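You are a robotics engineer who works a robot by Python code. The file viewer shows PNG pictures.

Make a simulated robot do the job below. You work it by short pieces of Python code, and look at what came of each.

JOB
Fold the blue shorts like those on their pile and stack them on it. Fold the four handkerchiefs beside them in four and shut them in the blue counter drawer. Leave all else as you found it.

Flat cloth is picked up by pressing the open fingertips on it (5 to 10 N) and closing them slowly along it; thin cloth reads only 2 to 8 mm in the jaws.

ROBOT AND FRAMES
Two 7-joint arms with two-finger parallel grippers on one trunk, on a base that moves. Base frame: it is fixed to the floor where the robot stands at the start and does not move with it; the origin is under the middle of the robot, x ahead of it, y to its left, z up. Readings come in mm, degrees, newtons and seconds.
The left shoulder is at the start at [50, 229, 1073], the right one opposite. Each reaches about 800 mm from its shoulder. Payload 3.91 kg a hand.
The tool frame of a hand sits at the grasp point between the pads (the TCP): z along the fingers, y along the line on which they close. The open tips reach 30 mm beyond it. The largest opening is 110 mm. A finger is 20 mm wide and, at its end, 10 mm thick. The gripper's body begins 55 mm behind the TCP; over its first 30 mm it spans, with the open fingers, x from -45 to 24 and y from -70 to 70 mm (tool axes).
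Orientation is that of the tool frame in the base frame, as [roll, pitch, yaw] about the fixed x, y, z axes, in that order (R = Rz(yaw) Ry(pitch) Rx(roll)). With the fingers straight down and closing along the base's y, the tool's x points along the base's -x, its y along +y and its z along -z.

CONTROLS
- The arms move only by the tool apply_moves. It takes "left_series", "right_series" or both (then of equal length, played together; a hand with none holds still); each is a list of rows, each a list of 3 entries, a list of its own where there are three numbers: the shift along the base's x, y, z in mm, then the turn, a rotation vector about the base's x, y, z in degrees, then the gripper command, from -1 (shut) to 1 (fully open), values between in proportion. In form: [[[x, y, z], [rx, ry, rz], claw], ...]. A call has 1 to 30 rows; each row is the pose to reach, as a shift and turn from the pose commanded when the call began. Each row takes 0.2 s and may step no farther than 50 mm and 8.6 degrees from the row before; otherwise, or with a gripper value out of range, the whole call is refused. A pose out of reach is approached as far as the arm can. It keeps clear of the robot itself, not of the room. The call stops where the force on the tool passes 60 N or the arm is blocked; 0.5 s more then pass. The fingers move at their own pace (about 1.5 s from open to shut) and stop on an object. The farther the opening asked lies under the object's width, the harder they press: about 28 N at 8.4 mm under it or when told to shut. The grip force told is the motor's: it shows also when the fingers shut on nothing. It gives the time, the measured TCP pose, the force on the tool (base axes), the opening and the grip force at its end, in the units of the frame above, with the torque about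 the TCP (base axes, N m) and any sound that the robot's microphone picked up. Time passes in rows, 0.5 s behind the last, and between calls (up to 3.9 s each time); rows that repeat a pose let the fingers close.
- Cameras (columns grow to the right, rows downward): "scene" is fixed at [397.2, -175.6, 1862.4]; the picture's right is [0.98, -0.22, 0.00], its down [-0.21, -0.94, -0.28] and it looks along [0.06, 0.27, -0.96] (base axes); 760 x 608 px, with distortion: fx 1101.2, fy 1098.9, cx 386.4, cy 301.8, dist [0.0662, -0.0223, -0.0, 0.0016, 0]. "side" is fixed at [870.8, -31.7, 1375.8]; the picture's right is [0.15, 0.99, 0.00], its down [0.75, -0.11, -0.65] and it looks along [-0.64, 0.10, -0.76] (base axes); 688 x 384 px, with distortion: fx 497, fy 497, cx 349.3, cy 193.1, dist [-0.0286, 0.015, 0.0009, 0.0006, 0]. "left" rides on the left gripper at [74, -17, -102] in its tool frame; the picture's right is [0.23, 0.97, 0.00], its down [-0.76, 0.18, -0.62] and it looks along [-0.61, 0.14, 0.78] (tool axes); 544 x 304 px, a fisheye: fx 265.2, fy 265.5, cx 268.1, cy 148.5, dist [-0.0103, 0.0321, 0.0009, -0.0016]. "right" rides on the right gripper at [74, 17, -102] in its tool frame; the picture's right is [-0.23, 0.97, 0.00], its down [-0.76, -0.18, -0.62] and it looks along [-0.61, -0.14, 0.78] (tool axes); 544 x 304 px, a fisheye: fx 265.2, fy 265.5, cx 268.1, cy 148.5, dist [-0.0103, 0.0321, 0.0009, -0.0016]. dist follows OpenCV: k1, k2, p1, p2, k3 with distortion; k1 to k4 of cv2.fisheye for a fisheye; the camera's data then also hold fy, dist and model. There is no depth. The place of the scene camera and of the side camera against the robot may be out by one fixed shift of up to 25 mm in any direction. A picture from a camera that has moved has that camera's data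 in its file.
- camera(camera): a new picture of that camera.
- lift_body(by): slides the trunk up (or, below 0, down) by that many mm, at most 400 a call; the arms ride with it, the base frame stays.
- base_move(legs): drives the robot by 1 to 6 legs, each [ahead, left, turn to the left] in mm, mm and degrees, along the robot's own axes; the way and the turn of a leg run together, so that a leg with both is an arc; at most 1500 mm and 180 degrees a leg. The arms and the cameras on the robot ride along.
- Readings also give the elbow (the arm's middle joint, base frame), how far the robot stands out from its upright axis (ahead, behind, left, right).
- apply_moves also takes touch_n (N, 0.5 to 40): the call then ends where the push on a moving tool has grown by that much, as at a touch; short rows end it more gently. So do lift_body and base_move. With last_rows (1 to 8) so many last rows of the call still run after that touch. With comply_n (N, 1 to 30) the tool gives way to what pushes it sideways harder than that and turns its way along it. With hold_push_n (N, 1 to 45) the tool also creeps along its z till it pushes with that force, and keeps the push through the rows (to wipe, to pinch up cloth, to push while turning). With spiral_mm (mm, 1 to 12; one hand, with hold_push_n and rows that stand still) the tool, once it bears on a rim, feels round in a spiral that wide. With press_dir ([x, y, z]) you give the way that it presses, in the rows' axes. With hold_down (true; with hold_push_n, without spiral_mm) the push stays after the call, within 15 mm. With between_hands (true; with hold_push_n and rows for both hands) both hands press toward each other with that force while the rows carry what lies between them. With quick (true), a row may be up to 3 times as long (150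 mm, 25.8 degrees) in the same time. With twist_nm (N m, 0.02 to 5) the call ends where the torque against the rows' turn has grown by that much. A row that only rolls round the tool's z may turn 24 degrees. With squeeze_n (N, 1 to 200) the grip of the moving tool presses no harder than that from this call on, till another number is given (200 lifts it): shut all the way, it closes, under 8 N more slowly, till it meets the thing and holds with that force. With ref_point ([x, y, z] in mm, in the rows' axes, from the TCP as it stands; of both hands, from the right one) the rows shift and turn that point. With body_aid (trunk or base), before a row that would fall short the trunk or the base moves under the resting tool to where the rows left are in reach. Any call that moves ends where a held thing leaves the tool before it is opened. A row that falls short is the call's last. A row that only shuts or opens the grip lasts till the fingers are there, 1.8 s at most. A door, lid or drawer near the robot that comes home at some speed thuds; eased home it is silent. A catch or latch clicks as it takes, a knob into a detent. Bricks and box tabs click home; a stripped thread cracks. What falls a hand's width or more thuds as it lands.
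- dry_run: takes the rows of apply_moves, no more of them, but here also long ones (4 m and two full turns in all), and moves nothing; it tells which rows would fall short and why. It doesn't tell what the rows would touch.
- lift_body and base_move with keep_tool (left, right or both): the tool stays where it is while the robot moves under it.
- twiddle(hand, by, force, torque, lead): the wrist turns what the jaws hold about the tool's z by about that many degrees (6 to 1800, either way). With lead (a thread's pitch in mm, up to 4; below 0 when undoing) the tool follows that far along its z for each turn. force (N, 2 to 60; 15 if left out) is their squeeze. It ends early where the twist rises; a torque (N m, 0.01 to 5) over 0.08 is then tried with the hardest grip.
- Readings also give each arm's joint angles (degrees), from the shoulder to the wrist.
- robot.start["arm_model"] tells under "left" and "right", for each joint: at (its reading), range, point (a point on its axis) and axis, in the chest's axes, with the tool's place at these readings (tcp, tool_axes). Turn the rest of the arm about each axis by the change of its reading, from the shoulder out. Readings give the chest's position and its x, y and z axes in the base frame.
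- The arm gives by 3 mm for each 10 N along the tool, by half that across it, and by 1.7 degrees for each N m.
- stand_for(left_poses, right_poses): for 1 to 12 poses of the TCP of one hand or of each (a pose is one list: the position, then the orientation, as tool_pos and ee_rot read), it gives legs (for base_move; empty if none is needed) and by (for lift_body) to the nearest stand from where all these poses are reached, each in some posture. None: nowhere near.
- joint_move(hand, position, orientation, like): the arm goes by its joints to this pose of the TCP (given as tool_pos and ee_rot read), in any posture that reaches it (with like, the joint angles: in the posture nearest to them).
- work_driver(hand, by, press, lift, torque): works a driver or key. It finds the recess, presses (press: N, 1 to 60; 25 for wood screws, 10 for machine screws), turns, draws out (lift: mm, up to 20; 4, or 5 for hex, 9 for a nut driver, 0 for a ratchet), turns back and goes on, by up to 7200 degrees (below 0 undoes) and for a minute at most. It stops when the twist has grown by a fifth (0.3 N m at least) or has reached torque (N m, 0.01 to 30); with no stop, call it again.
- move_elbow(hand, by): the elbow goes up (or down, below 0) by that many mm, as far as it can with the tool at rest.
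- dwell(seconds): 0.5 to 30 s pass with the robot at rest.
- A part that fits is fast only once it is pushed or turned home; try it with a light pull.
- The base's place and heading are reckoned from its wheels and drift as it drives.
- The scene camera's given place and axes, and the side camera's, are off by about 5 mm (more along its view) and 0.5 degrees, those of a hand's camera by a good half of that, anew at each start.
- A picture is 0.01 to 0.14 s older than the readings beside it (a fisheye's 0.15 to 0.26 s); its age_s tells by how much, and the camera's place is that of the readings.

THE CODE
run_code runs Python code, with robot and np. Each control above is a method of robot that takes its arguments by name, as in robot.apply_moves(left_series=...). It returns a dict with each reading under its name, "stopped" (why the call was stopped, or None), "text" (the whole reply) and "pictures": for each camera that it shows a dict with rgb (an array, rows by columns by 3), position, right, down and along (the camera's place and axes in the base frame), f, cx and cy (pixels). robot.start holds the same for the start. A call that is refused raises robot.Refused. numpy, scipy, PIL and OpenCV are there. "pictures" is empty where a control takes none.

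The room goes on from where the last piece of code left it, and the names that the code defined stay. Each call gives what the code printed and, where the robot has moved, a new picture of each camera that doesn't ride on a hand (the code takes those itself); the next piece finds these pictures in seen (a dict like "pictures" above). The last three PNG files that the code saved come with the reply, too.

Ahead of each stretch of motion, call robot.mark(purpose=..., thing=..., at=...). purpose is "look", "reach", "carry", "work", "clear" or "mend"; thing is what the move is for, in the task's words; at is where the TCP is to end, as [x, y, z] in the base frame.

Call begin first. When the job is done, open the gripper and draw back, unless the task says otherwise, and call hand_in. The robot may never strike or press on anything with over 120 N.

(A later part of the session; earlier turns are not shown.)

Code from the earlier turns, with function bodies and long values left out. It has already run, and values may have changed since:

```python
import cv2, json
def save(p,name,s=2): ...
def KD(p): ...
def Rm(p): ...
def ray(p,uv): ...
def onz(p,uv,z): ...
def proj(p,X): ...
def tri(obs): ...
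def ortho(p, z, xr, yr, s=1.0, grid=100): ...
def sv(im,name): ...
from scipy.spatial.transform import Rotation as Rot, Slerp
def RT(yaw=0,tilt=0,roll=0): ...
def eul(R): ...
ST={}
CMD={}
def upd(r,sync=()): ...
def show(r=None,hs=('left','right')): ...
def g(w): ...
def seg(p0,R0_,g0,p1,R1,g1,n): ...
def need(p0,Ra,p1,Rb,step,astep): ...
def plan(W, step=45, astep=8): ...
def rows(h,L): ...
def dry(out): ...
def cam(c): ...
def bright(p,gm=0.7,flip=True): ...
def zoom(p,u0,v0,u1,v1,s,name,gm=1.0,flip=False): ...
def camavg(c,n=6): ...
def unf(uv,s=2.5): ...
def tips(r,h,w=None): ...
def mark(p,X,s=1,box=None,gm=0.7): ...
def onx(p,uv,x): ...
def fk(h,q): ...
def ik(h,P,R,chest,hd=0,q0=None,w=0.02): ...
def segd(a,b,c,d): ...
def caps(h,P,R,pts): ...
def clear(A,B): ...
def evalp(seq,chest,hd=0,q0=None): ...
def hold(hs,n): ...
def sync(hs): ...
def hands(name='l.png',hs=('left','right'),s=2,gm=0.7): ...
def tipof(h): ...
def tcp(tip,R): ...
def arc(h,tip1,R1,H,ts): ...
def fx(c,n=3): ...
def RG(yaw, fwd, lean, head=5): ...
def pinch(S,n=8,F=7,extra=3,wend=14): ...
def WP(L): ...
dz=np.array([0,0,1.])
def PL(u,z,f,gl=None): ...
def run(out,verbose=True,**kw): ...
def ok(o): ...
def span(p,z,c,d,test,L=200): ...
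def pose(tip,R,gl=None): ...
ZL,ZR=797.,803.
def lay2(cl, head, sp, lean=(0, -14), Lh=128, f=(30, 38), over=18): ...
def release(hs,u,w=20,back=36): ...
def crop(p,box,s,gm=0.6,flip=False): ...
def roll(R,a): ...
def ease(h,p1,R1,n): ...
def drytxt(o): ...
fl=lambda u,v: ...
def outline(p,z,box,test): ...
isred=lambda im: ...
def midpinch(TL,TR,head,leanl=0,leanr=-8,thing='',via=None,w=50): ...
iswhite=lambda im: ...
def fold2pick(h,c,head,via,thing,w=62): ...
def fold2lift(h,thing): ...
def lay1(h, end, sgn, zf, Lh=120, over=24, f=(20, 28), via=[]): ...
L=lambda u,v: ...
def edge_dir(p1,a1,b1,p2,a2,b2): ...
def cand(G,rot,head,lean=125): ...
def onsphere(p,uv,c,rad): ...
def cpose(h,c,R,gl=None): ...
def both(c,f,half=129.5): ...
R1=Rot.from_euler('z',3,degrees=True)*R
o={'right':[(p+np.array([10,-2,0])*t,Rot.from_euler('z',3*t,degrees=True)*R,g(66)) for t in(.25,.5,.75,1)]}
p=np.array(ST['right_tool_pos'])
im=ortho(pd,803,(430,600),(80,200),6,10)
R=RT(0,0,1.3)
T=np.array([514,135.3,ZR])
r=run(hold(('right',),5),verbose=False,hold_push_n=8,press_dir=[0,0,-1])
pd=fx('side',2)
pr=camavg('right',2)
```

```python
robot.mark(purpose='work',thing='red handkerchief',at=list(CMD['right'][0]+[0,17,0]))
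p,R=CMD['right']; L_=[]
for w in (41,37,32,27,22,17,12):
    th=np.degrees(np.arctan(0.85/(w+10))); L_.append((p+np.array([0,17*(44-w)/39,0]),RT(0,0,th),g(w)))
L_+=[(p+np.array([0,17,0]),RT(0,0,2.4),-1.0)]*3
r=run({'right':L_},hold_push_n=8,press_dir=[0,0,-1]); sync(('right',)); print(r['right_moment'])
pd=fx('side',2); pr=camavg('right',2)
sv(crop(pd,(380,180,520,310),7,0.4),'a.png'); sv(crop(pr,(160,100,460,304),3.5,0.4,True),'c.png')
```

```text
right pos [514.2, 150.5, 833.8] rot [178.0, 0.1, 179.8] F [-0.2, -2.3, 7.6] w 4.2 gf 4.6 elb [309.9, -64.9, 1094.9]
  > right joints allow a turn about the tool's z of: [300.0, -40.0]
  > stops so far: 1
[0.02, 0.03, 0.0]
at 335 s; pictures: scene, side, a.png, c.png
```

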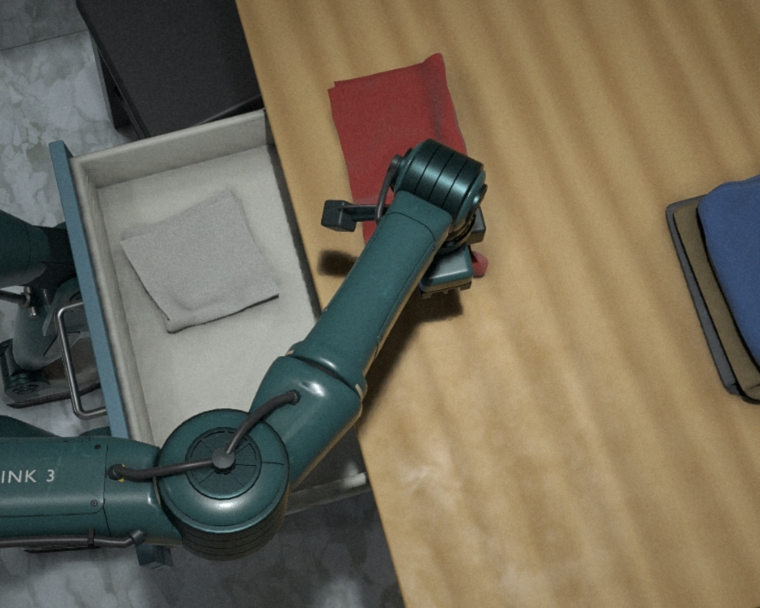

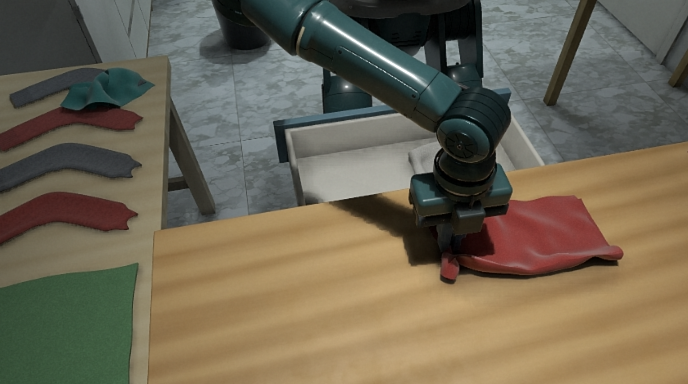

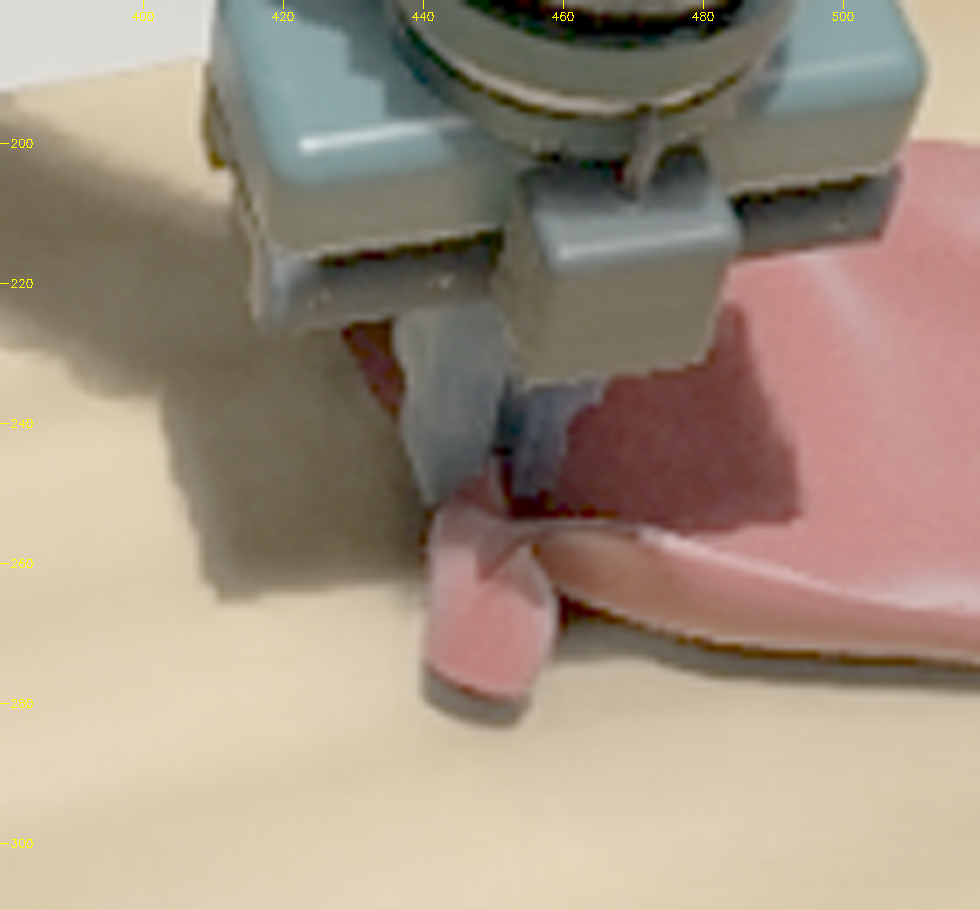

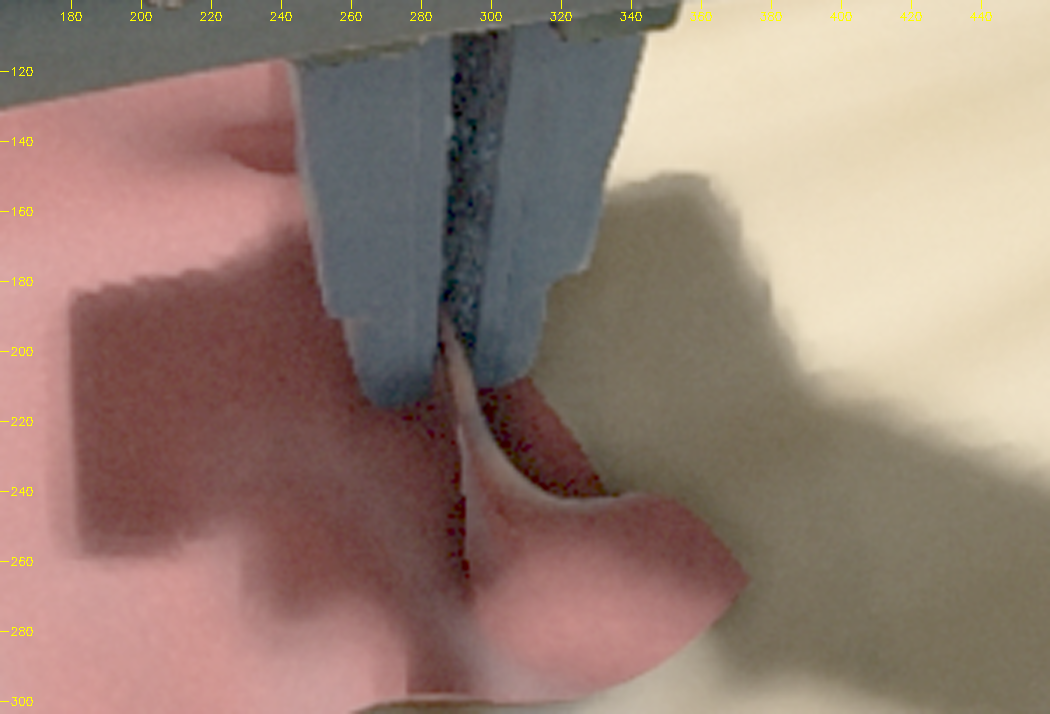

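```python
robot.mark(purpose='carry',thing='red handkerchief',at=[500,260,1080])
t=tipof('right'); R=RT(0,0,0)
r=run(plan({'right':[pose(t+dz*3,CMD['right'][1]),pose(t+[0,12,45],R),pose(t+[0,70,150],R),pose(t+[-12,120,245],RT(0,5,0))]},step=[3,15,24,24]))
pd=fx('side',2); pr=camavg('right',2); pl=camavg('left',2)
sv(crop(pd,(460,20,688,260),4,0.6),'a.png'); save(np.vstack([bright(pr,0.6),bright(pl,0.6)]),'c.png',2)
```

```text
right pos [499.2, 272.2, 1074.4] rot [180.0, 4.7, 179.9] F [-0.3, -0.3, -0.4] w 2.2 gf 28.3 elb [305.0, 36.0, 1215.8]
  > right joints allow a turn about the tool's z of: [300.0, -40.0]
  > stops so far: 1
at 339 s; pictures: scene, side, a.png, c.png
```

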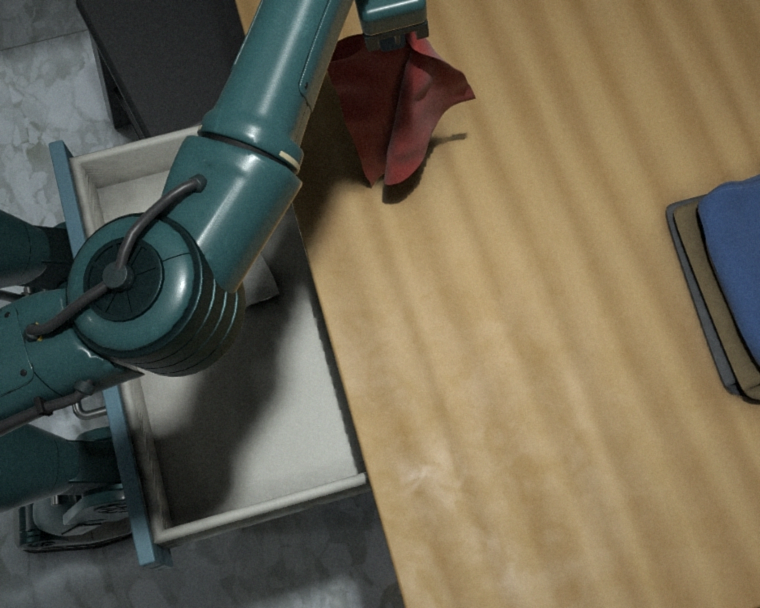

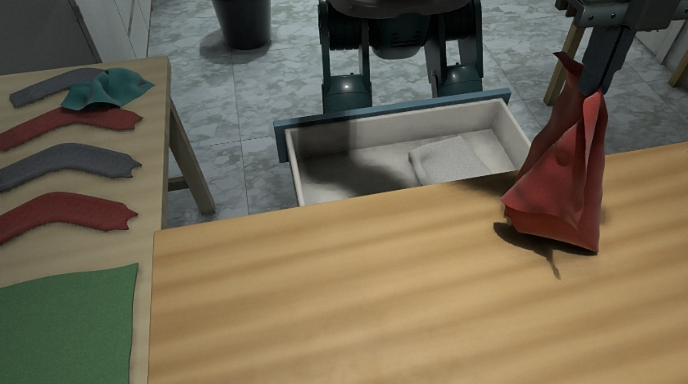

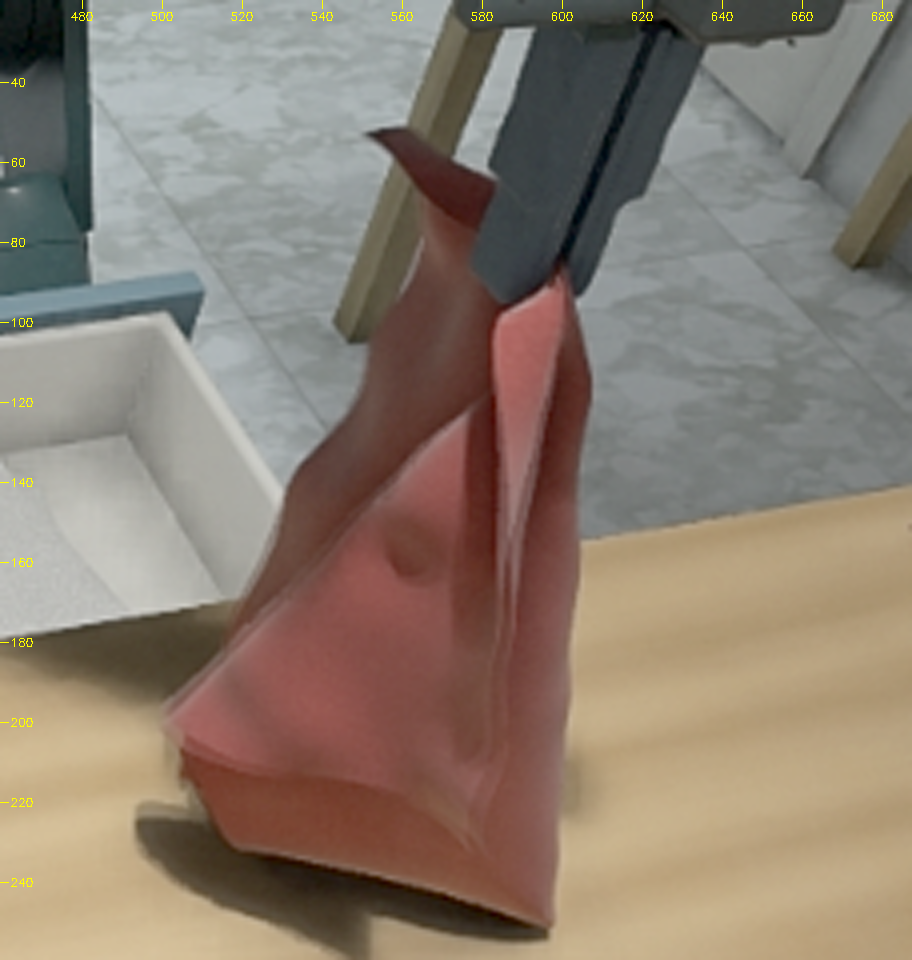

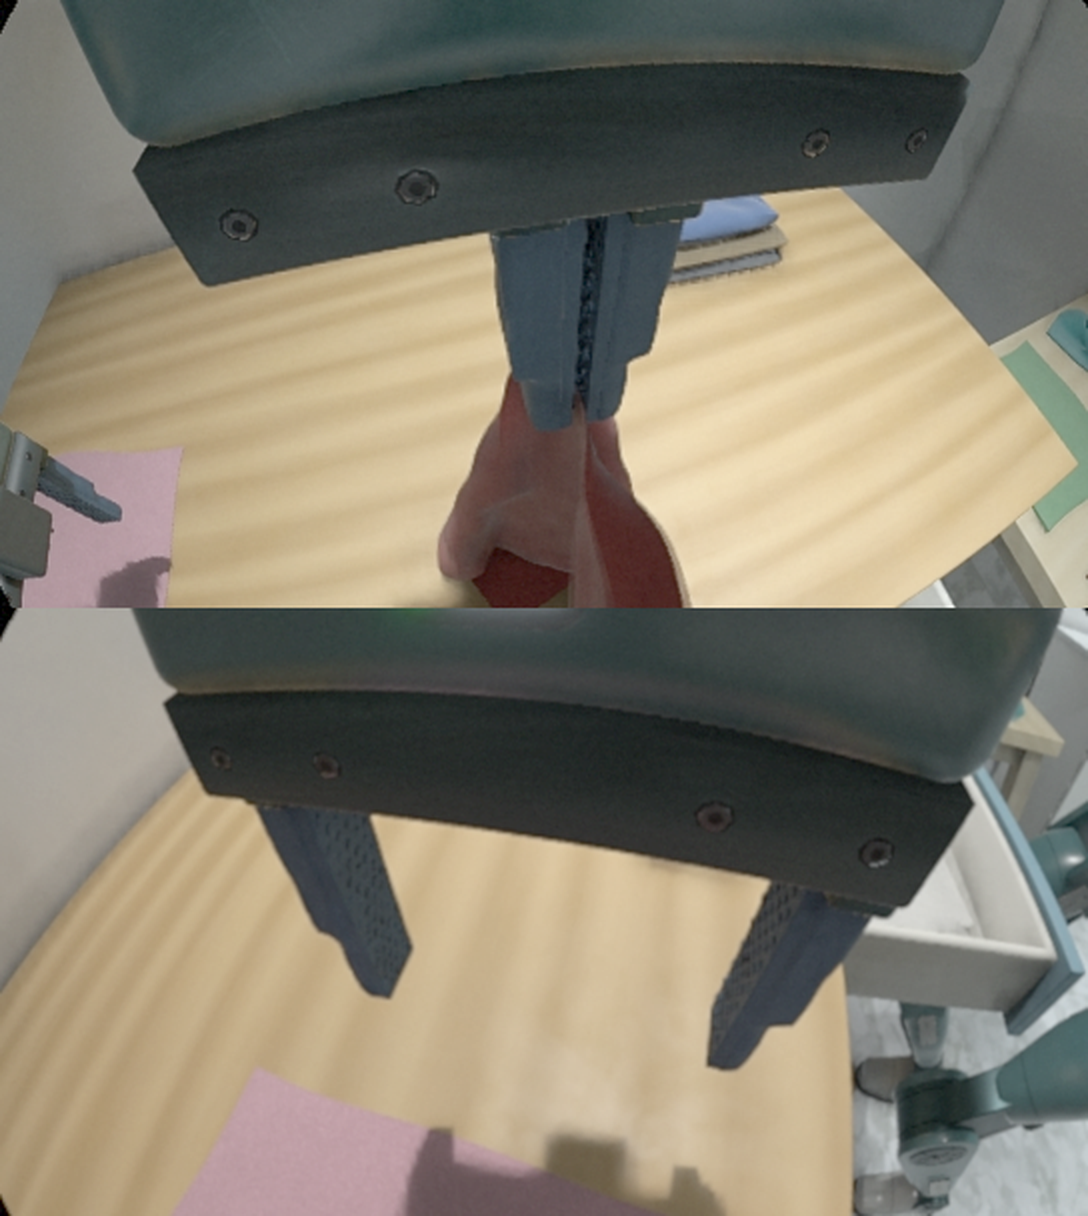

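```python
pd=fx('side',6); ps=fx('scene',5)
sv(crop(pd,(490,40,630,290),4,0.55),'a.png'); sv(crop(ps,(310,0,500,220),4.5,0.5),'b.png')
for uv in [(578,230),(585,175),(597,250),(501,197),(520,232),(586,160),(551,53)]:
    for us in [(475,98),(372,186),(385,187),(328,62),(465,75)]:
        X,e=tri([(pd,uv),(ps,us)])
        if max(e)<5: print(uv,us,X,e,round(np.linalg.norm(X-tipof('right'))))
print(tipof('right'))
```

```text
(578, 230) (475, 98) [582.8 266.9 908.3] [0.1, 0.1] 160
(585, 175) (328, 62) [458.7 360.8 852.1] [3.4, 3.4] 218
(585, 175) (465, 75) [564.9 255.1 983. ] [0.0, 0.0] 91
(597, 250) (465, 75) [586.6 309.7 865. ] [3.6, 3.6] 204
(501, 197) (372, 186) [474.3 228.7 844.5] [1.3, 1.3] 209
(501, 197) (385, 187) [485.4 220.2 858.8] [2.3, 2.3] 196
(586, 160) (328, 62) [457.6 348.  882. ] [0.5, 0.5] 187
(586, 160) (465, 75) [ 561.9  247.7 1002.6] [2.2, 2.2] 78
(551, 53) (328, 62) [ 446.   251.3 1053.1] [4.1, 4.1] 60
(551, 53) (465, 75) [ 538.2  186.2 1119.4] [1.1, 1.1] 118
[ 502.23        272.10126961 1046.5463151 ]
at 341 s; pictures: a.png, b.png
```

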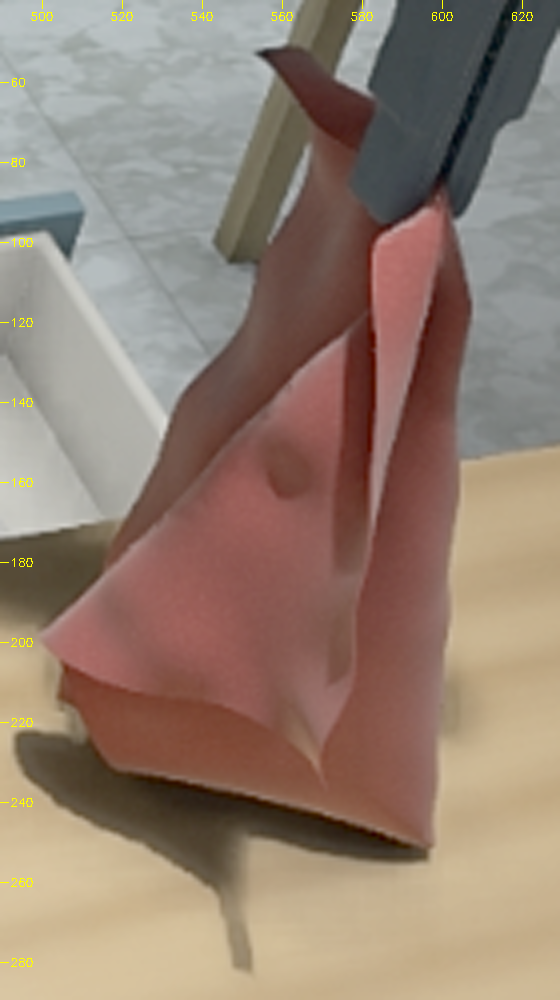

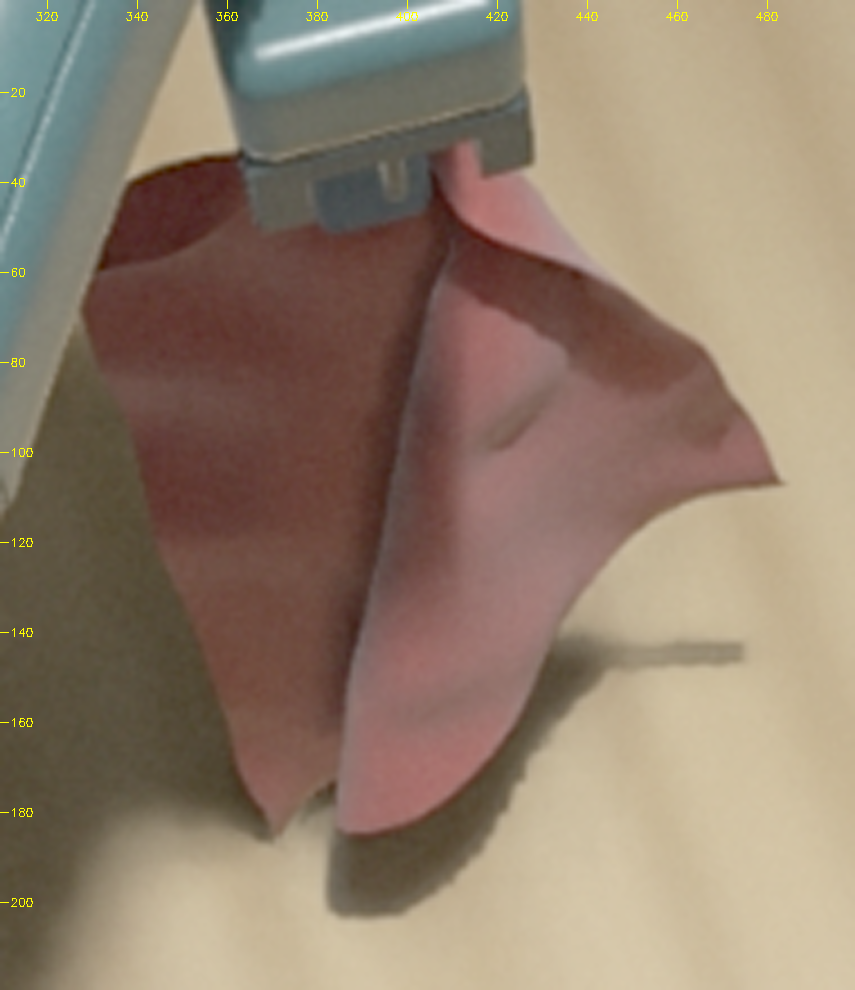

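```python
C0,e=tri([(pd,(571,237)),(ps,(484,107))]); print(C0,e)
T0=tipof('right'); T1=np.array([470,185,1140.]); rot=-200
Cn=T1+Rot.from_euler('z',rot,degrees=True).apply(C0-T0); print(Cn)
Rl1=RG(-90,0,95,22); dL=Rl1.apply([0,0,1])
Wr=[pose((490,240,1130),RT(-45,0)),pose((478,205,1140),RT(-120,0)),pose(T1,RT(rot,0))]
Wl=[pose((490,540,930),RG(-90,0,25,8),g(60)),pose((440,470,990),RG(-90,0,60,15),g(45)),pose(Cn-dL*120,Rl1,g(42))]
evalp([{'left':w[:2],'right':v[:2]} for w,v in zip(Wl+[pose(Cn+dL*25,Rl1)],Wr+[Wr[-1]])],np.array(ST['chest position']),0,{h:np.array(ST[h+'_joint angles']) for h in('left','right')})
o1=plan({'left':Wl[:2],'right':Wr[:2]},step=30,astep=8.2); print(drytxt(o1))
```

```text
[589.2 256.8 905.8] [0.4, 0.4]
[393.5082752  229.12398201 999.2536849 ]
l e=   0 q=[ 102   57 -109   77  122  -73  -69] elb=[ 188  706 1164] r e=   0 q=[114  -3 -89  43 -73 107 -86] elb=[ 290   36 1257]  clear 278
l e=   0 q=[  96   75 -103   97  149  -54  -76] elb=[ 108  749 1137] r e=   0 q=[118   5 -95  54 -65 104  -9] elb=[ 282   -8 1278]  clear 277
l e=   0 q=[   3   64  -26  125  162  -27 -105] elb=[ 33 731 992] r e=   0 q=[ 125    8 -106   60  -55   99   69] elb=[ 266  -28 1303]  clear 222
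l e=   0 q=[ 43  47 -64 118 157  -5 -99] elb=[168 668 971] r e=   0 q=[ 125    8 -106   60  -55   99   69] elb=[ 266  -28 1303]  clear 128
every row is in reach
at 341 s; pictures: scene, side
```

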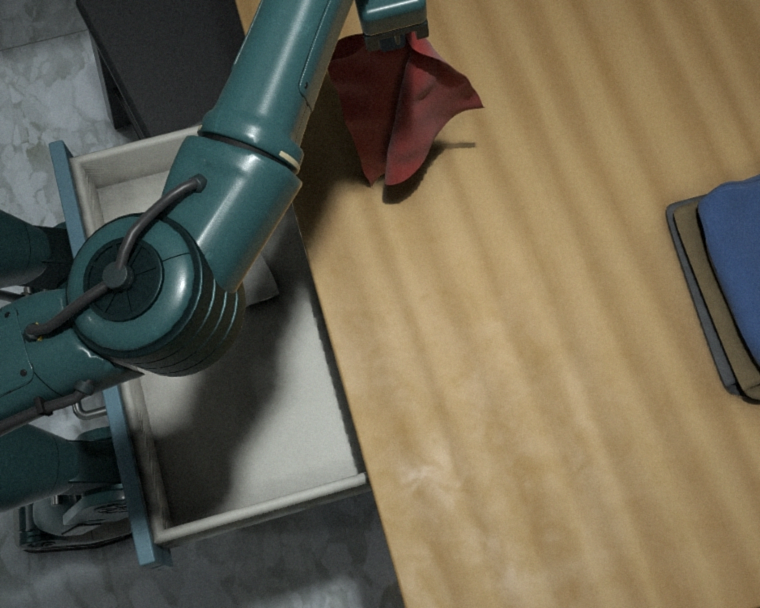

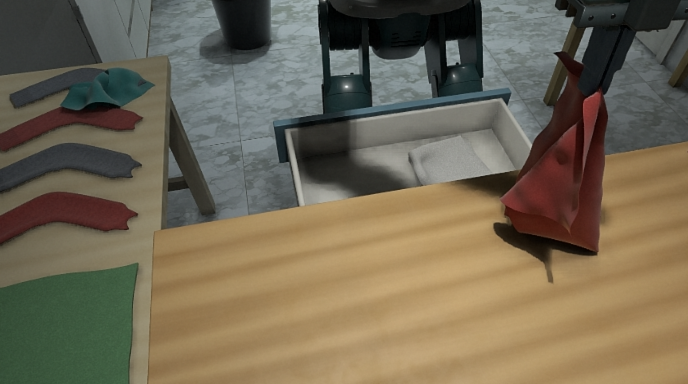

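```python
T1=np.array([502,162,1137.]); rot=-212
Cn=T1+Rot.from_euler('z',rot,degrees=True).apply(C0-T0); print(Cn)
Rl1=RG(-90,0,95,18); dL=Rl1.apply([0,0,1])
Wr=[pose((490,235,1125),RT(-45,0)),pose((495,190,1137),RT(-130,0)),pose(T1,RT(rot,0))]
Wl=[pose((490,540,930),RG(-90,0,25,8),g(60)),pose((450,460,985),RG(-90,0,62,13),g(45)),pose(Cn-dL*120,Rl1,g(42))]
o1=plan({'left':Wl[:2],'right':Wr[:2]},step=30,astep=8.2)
robot.mark(purpose='mend',thing='red handkerchief',at=list(Cn))
if ok(o1):
    r=run(o1,verbose=False)
    o2=plan({'left':Wl[2:],'right':Wr[2:]},step=30,astep=7)
    if not r.get('bad') and ok(o2):
        r=run(o2); robot.dwell(seconds=2.5)
        pd=fx('side',3); ps=fx('scene',3); pl=camavg('left',3)
        sv(crop(pd,(420,0,688,260),4,0.6),'a.png'); sv(crop(ps,(250,0,520,280),3,0.6),'b.png'); sv(crop(pl,(140,100,440,304),3.5,0.6,True),'c.png')
```

```text
[436.35369461 221.06329097 996.2536849 ]
left pos [391.5, 362.8, 982.6] rot [2.7, 84.9, -69.3] F [-0.4, -0.3, -0.5] w 41.7 gf 0.0 elb [91.0, 718.9, 989.1]
right pos [502.0, 161.6, 1164.7] rot [-179.8, 0.1, -32.1] F [-0.1, -0.6, 0.1] w 2.2 gf 27.8 elb [278.1, -27.1, 1283.0]
  > left joints allow a turn about the tool's z of: [110.0, -270.0]
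  > right joints allow a turn about the tool's z of: [100.0, -250.0]
  > stops so far: 1
at 351 s; pictures: scene, side, a.png, b.png, c.png
```

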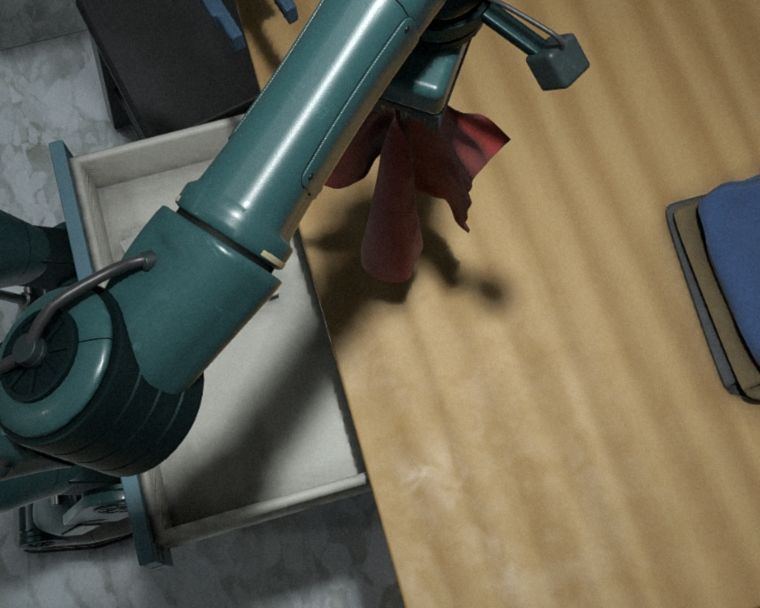

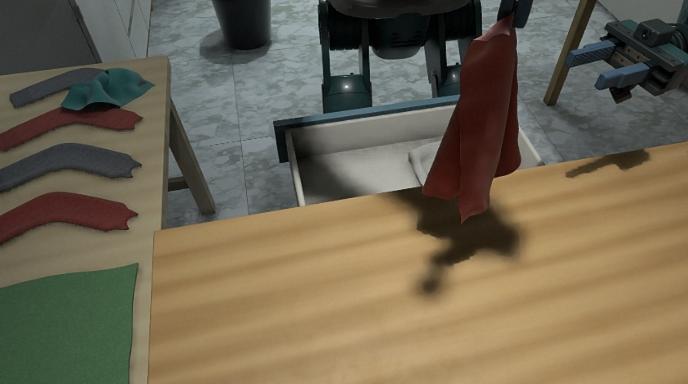

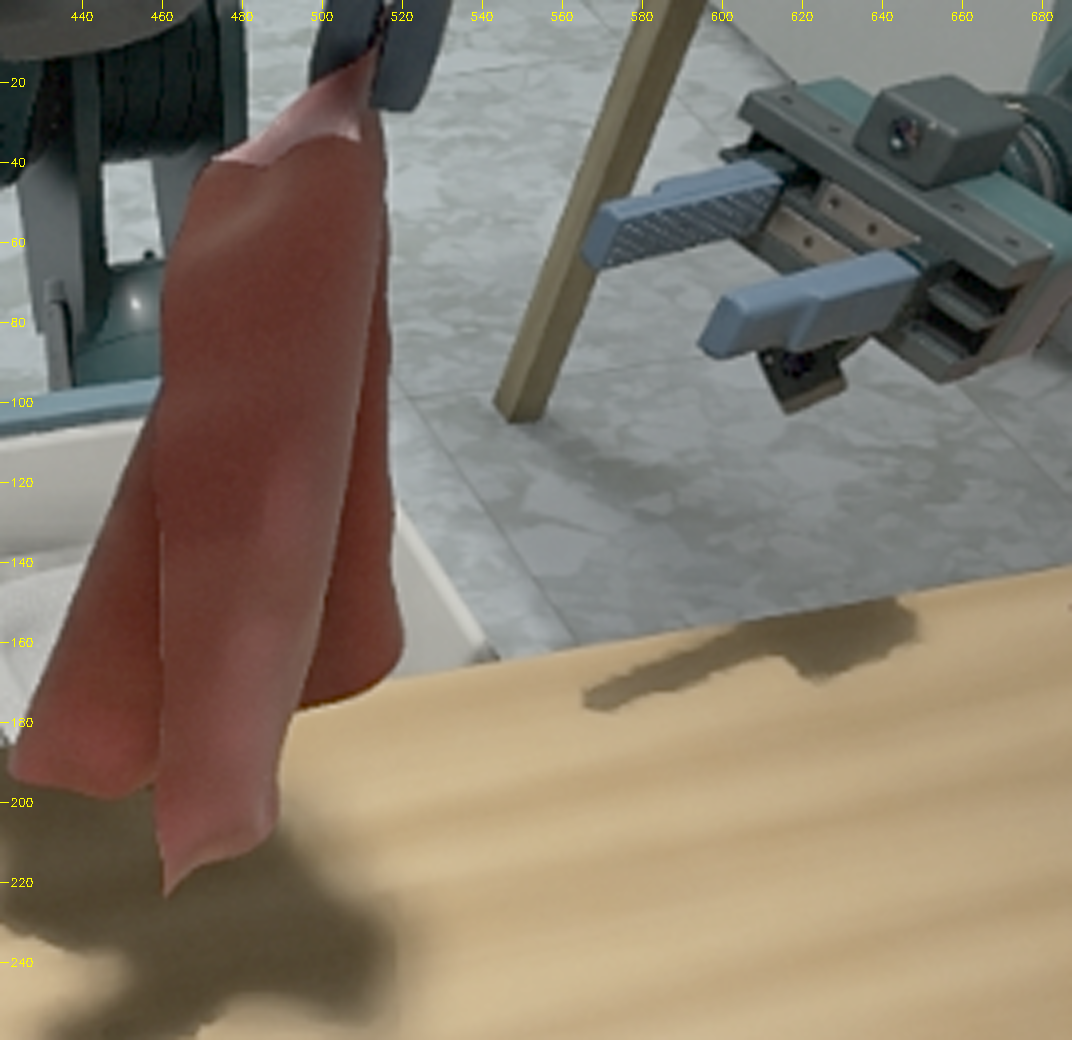

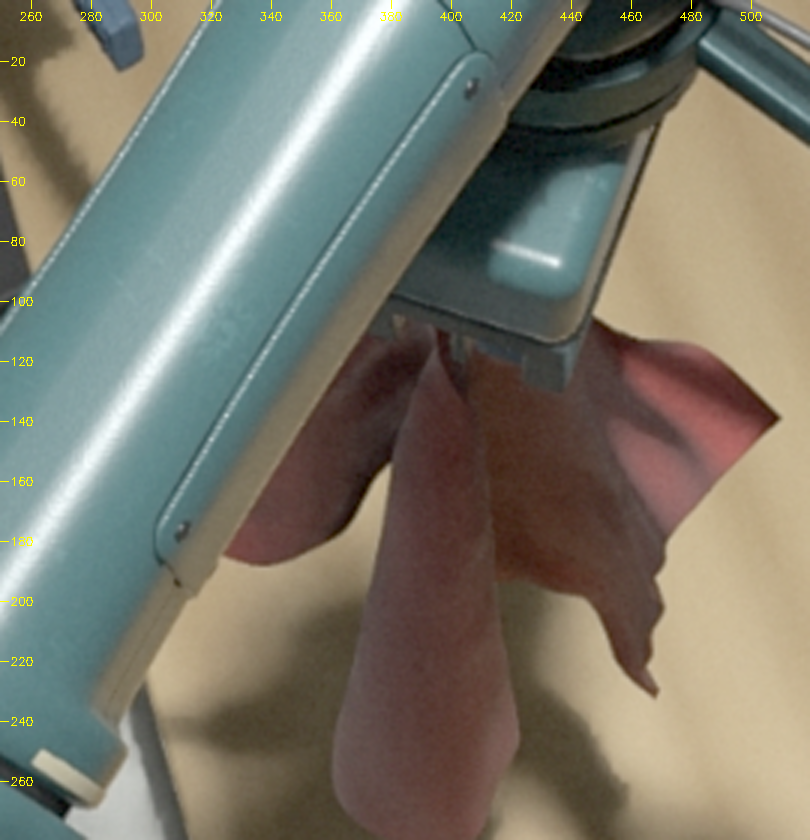

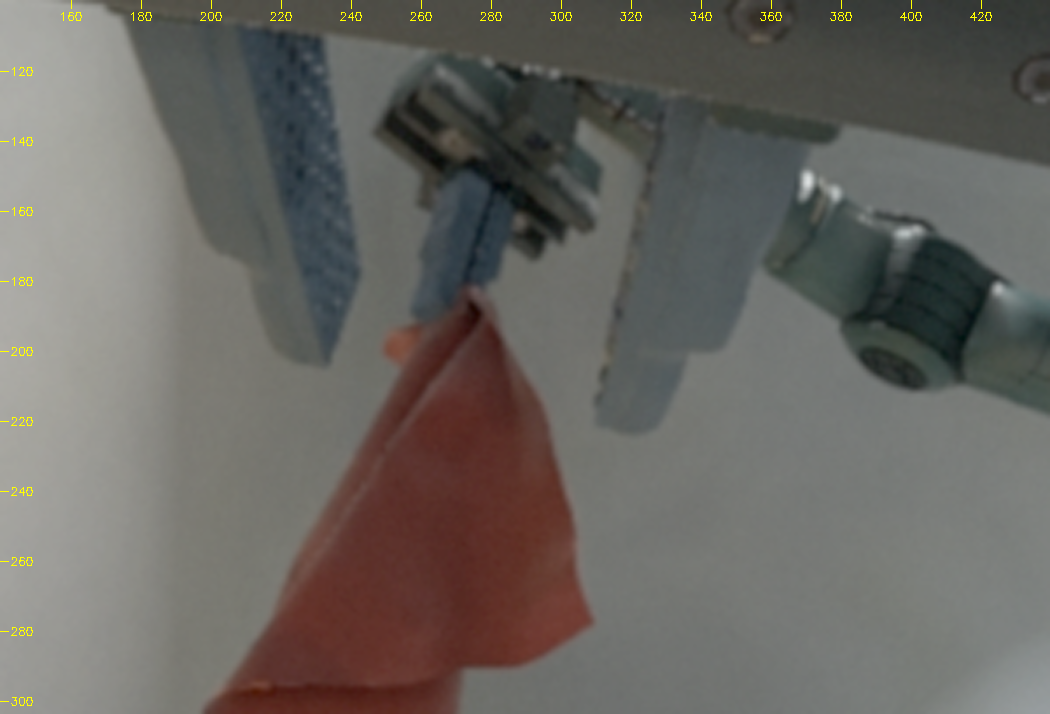

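```python
pr=camavg('right',3); sv(crop(pr,(140,130,440,304),3.5,0.5,True),'c.png')
G=tipof('right')
for rad in(170,185,200): 
    for X in onsphere(pl,fl(309,278),G,rad): print(rad,X,proj(ps,X[None]).round(0),proj(pd,X[None]).round(0),np.round(fl(*proj(pr,X[None])[0])))
print('A',tri([(ps,(510,139)),(pd,(473,40))]),'B',tri([(ps,(469,232)),(pd,(461,223))]))
print(tri([(pl,fl(309,278)),(ps,(325,184))]))
```

```text
170 [412. 169. 993.] [[312. 197.]] [[463.  84.]] [225. 205.]
170 [ 443.   38. 1037.] [[383. 324.]] [[360.  80.]] [133. 288.]
185 [405. 198. 983.] [[298. 172.]] [[483.  85.]] [240. 191.]
185 [ 450.   10. 1046.] [[400. 354.]] [[335.  79.]] [110. 309.]
200 [400. 221. 975.] [[288. 153.]] [[498.  86.]] [251. 182.]
200 [ 455.  -14. 1054.] [[414. 380.]] [[312.  78.]] [ 89. 327.]
A (array([ 550.3,  112.4, 1148.2]), [5.7, 5.7]) B (array([546.7, 141.8, 899. ]), [0.2, 0.2])
(array([417.9, 176.2, 992.1]), [7.3, 7.3])
at 351 s; pictures: c.png
```

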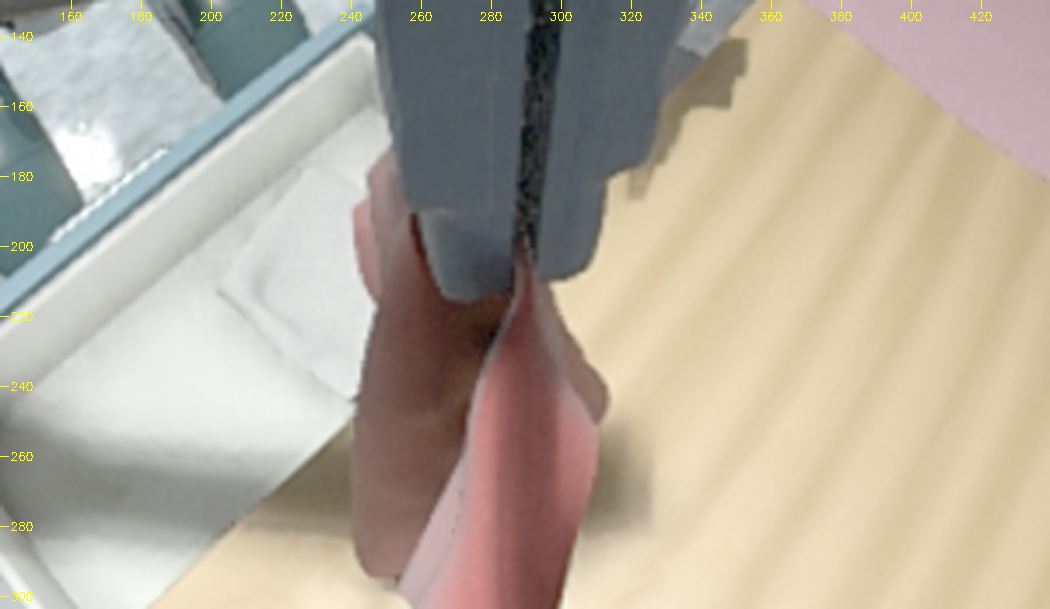

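```python
rot2=-45; T2=np.array([506,150,1140.]); Cn=T2+Rot.from_euler('z',rot2,degrees=True).apply(np.array([400,215,977.])-G); print(Cn)
Rl1=RG(-90,0,102,45); dL=Rl1.apply([0,0,1])
o=plan({'left':[pose(Cn-dL*85,Rl1,g(42))],'right':[pose(T2,RT(rot+rot2,0))]},step=25,astep=5)
print(drytxt(plan({'left':[pose(Cn-dL*85,Rl1,g(42)),pose(Cn+dL*25,Rl1)]})))
if ok(o):
    r=run(o); robot.dwell(seconds=2.0)
    pd=fx('side',3); ps=fx('scene',3); pl=camavg('left',3)
    print(proj(pd,Cn[None]),proj(ps,Cn[None]),fl(*proj(pl,Cn[None])[0]))
    sv(crop(pd,(420,0,688,260),4,0.6),'a.png'); sv(crop(ps,(250,0,520,280),3,0.6),'b.png'); sv(crop(pl,(140,100,440,304),3.5,0.6,True),'c.png')
```

```text
[471.35176772 259.60155108 980.        ]
every row is in reach
left pos [392.9, 340.2, 955.8] rot [1.4, 77.9, -43.9] F [-0.4, 0.2, -0.2] w 41.7 gf 0.1 elb [18.0, 644.9, 887.0]
right pos [505.5, 150.6, 1168.1] rot [-179.9, -0.1, -77.2] F [-0.1, -0.4, 0.0] w 2.2 gf 27.8 elb [272.8, -29.0, 1293.1]
  > left joints allow a turn about the tool's z of: [100.0, -300.0]
  > right joints allow a turn about the tool's z of: [60.0, -290.0]
  > stops so far: 1
[[551.17274938 117.57401496]] [[358.83778092  93.75098827]] (np.float64(274.87650805979166), np.float64(242.83933374881826))
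at 355 s; pictures: scene, side, a.png, b.png, c.png
```

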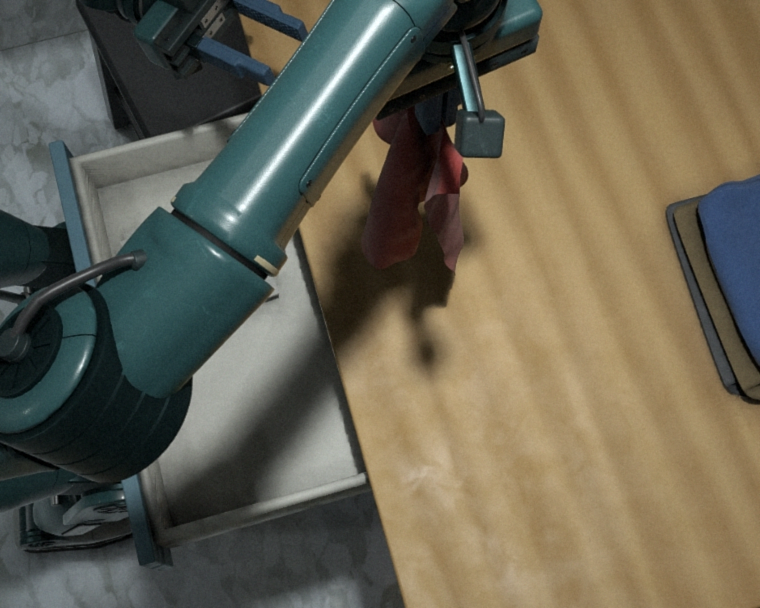

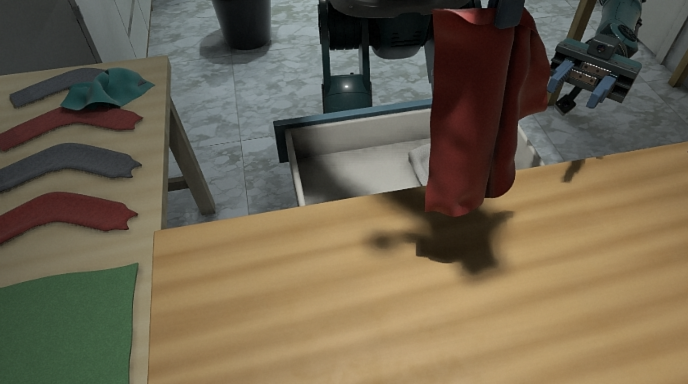

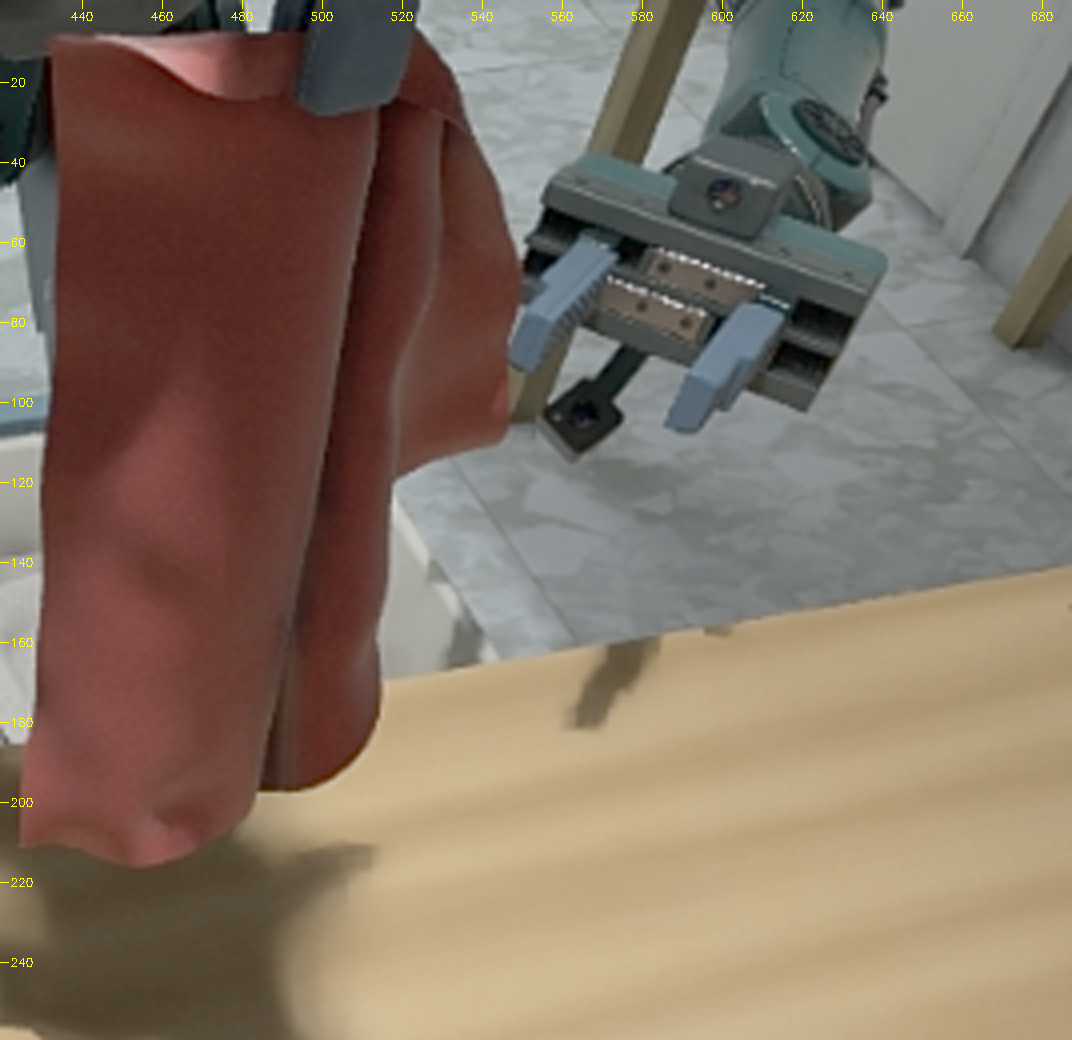

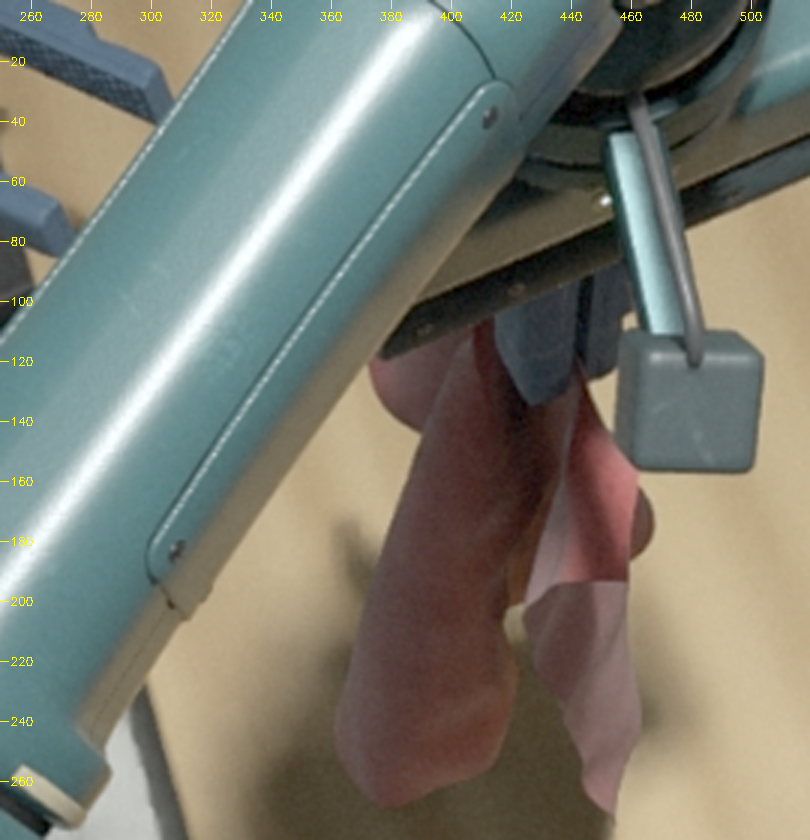

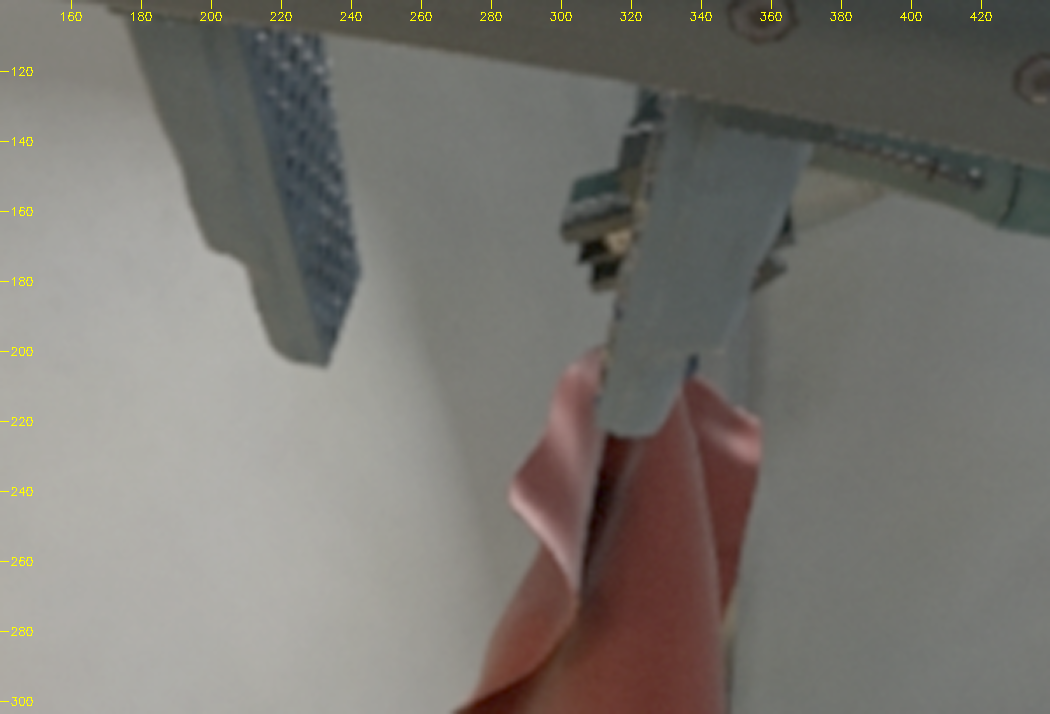

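```python
for uv in [(285,242),(305,268)]:
    for us in [(546,110),(550,70),(518,119)]:
        X,e=tri([(pd,us),(pl,fl(*uv))]); print(uv,us,X,e,round(np.linalg.norm(X-tipof('right'))))
sv(crop(pl,(260,180,350,304),8,0.5,True),'c.png'); sv(crop(pd,(505,0,575,130),8,0.5),'a.png')
pr=camavg('right',2); sv(crop(pr,(140,130,440,304),3.5,0.5,True),'b.png')
```

```text
(285, 242) (546, 110) [455.6 261.6 976.4] [1.4, 1.4] 204
(285, 242) (550, 70) [ 477.6  235.6 1023.8] [24.2, 24.2] 147
(285, 242) (518, 119) [ 565.3  159.3 1069.3] [2.2, 2.2] 93
(305, 268) (546, 110) [388.4 309.6 914.9] [0.9, 0.9] 300
(305, 268) (550, 70) [355.8 327.7 923.4] [27.6, 27.6] 318
(305, 268) (518, 119) [461.5 225.5 971.9] [1.5, 1.5] 190
at 355 s; pictures: c.png, a.png, b.png
```

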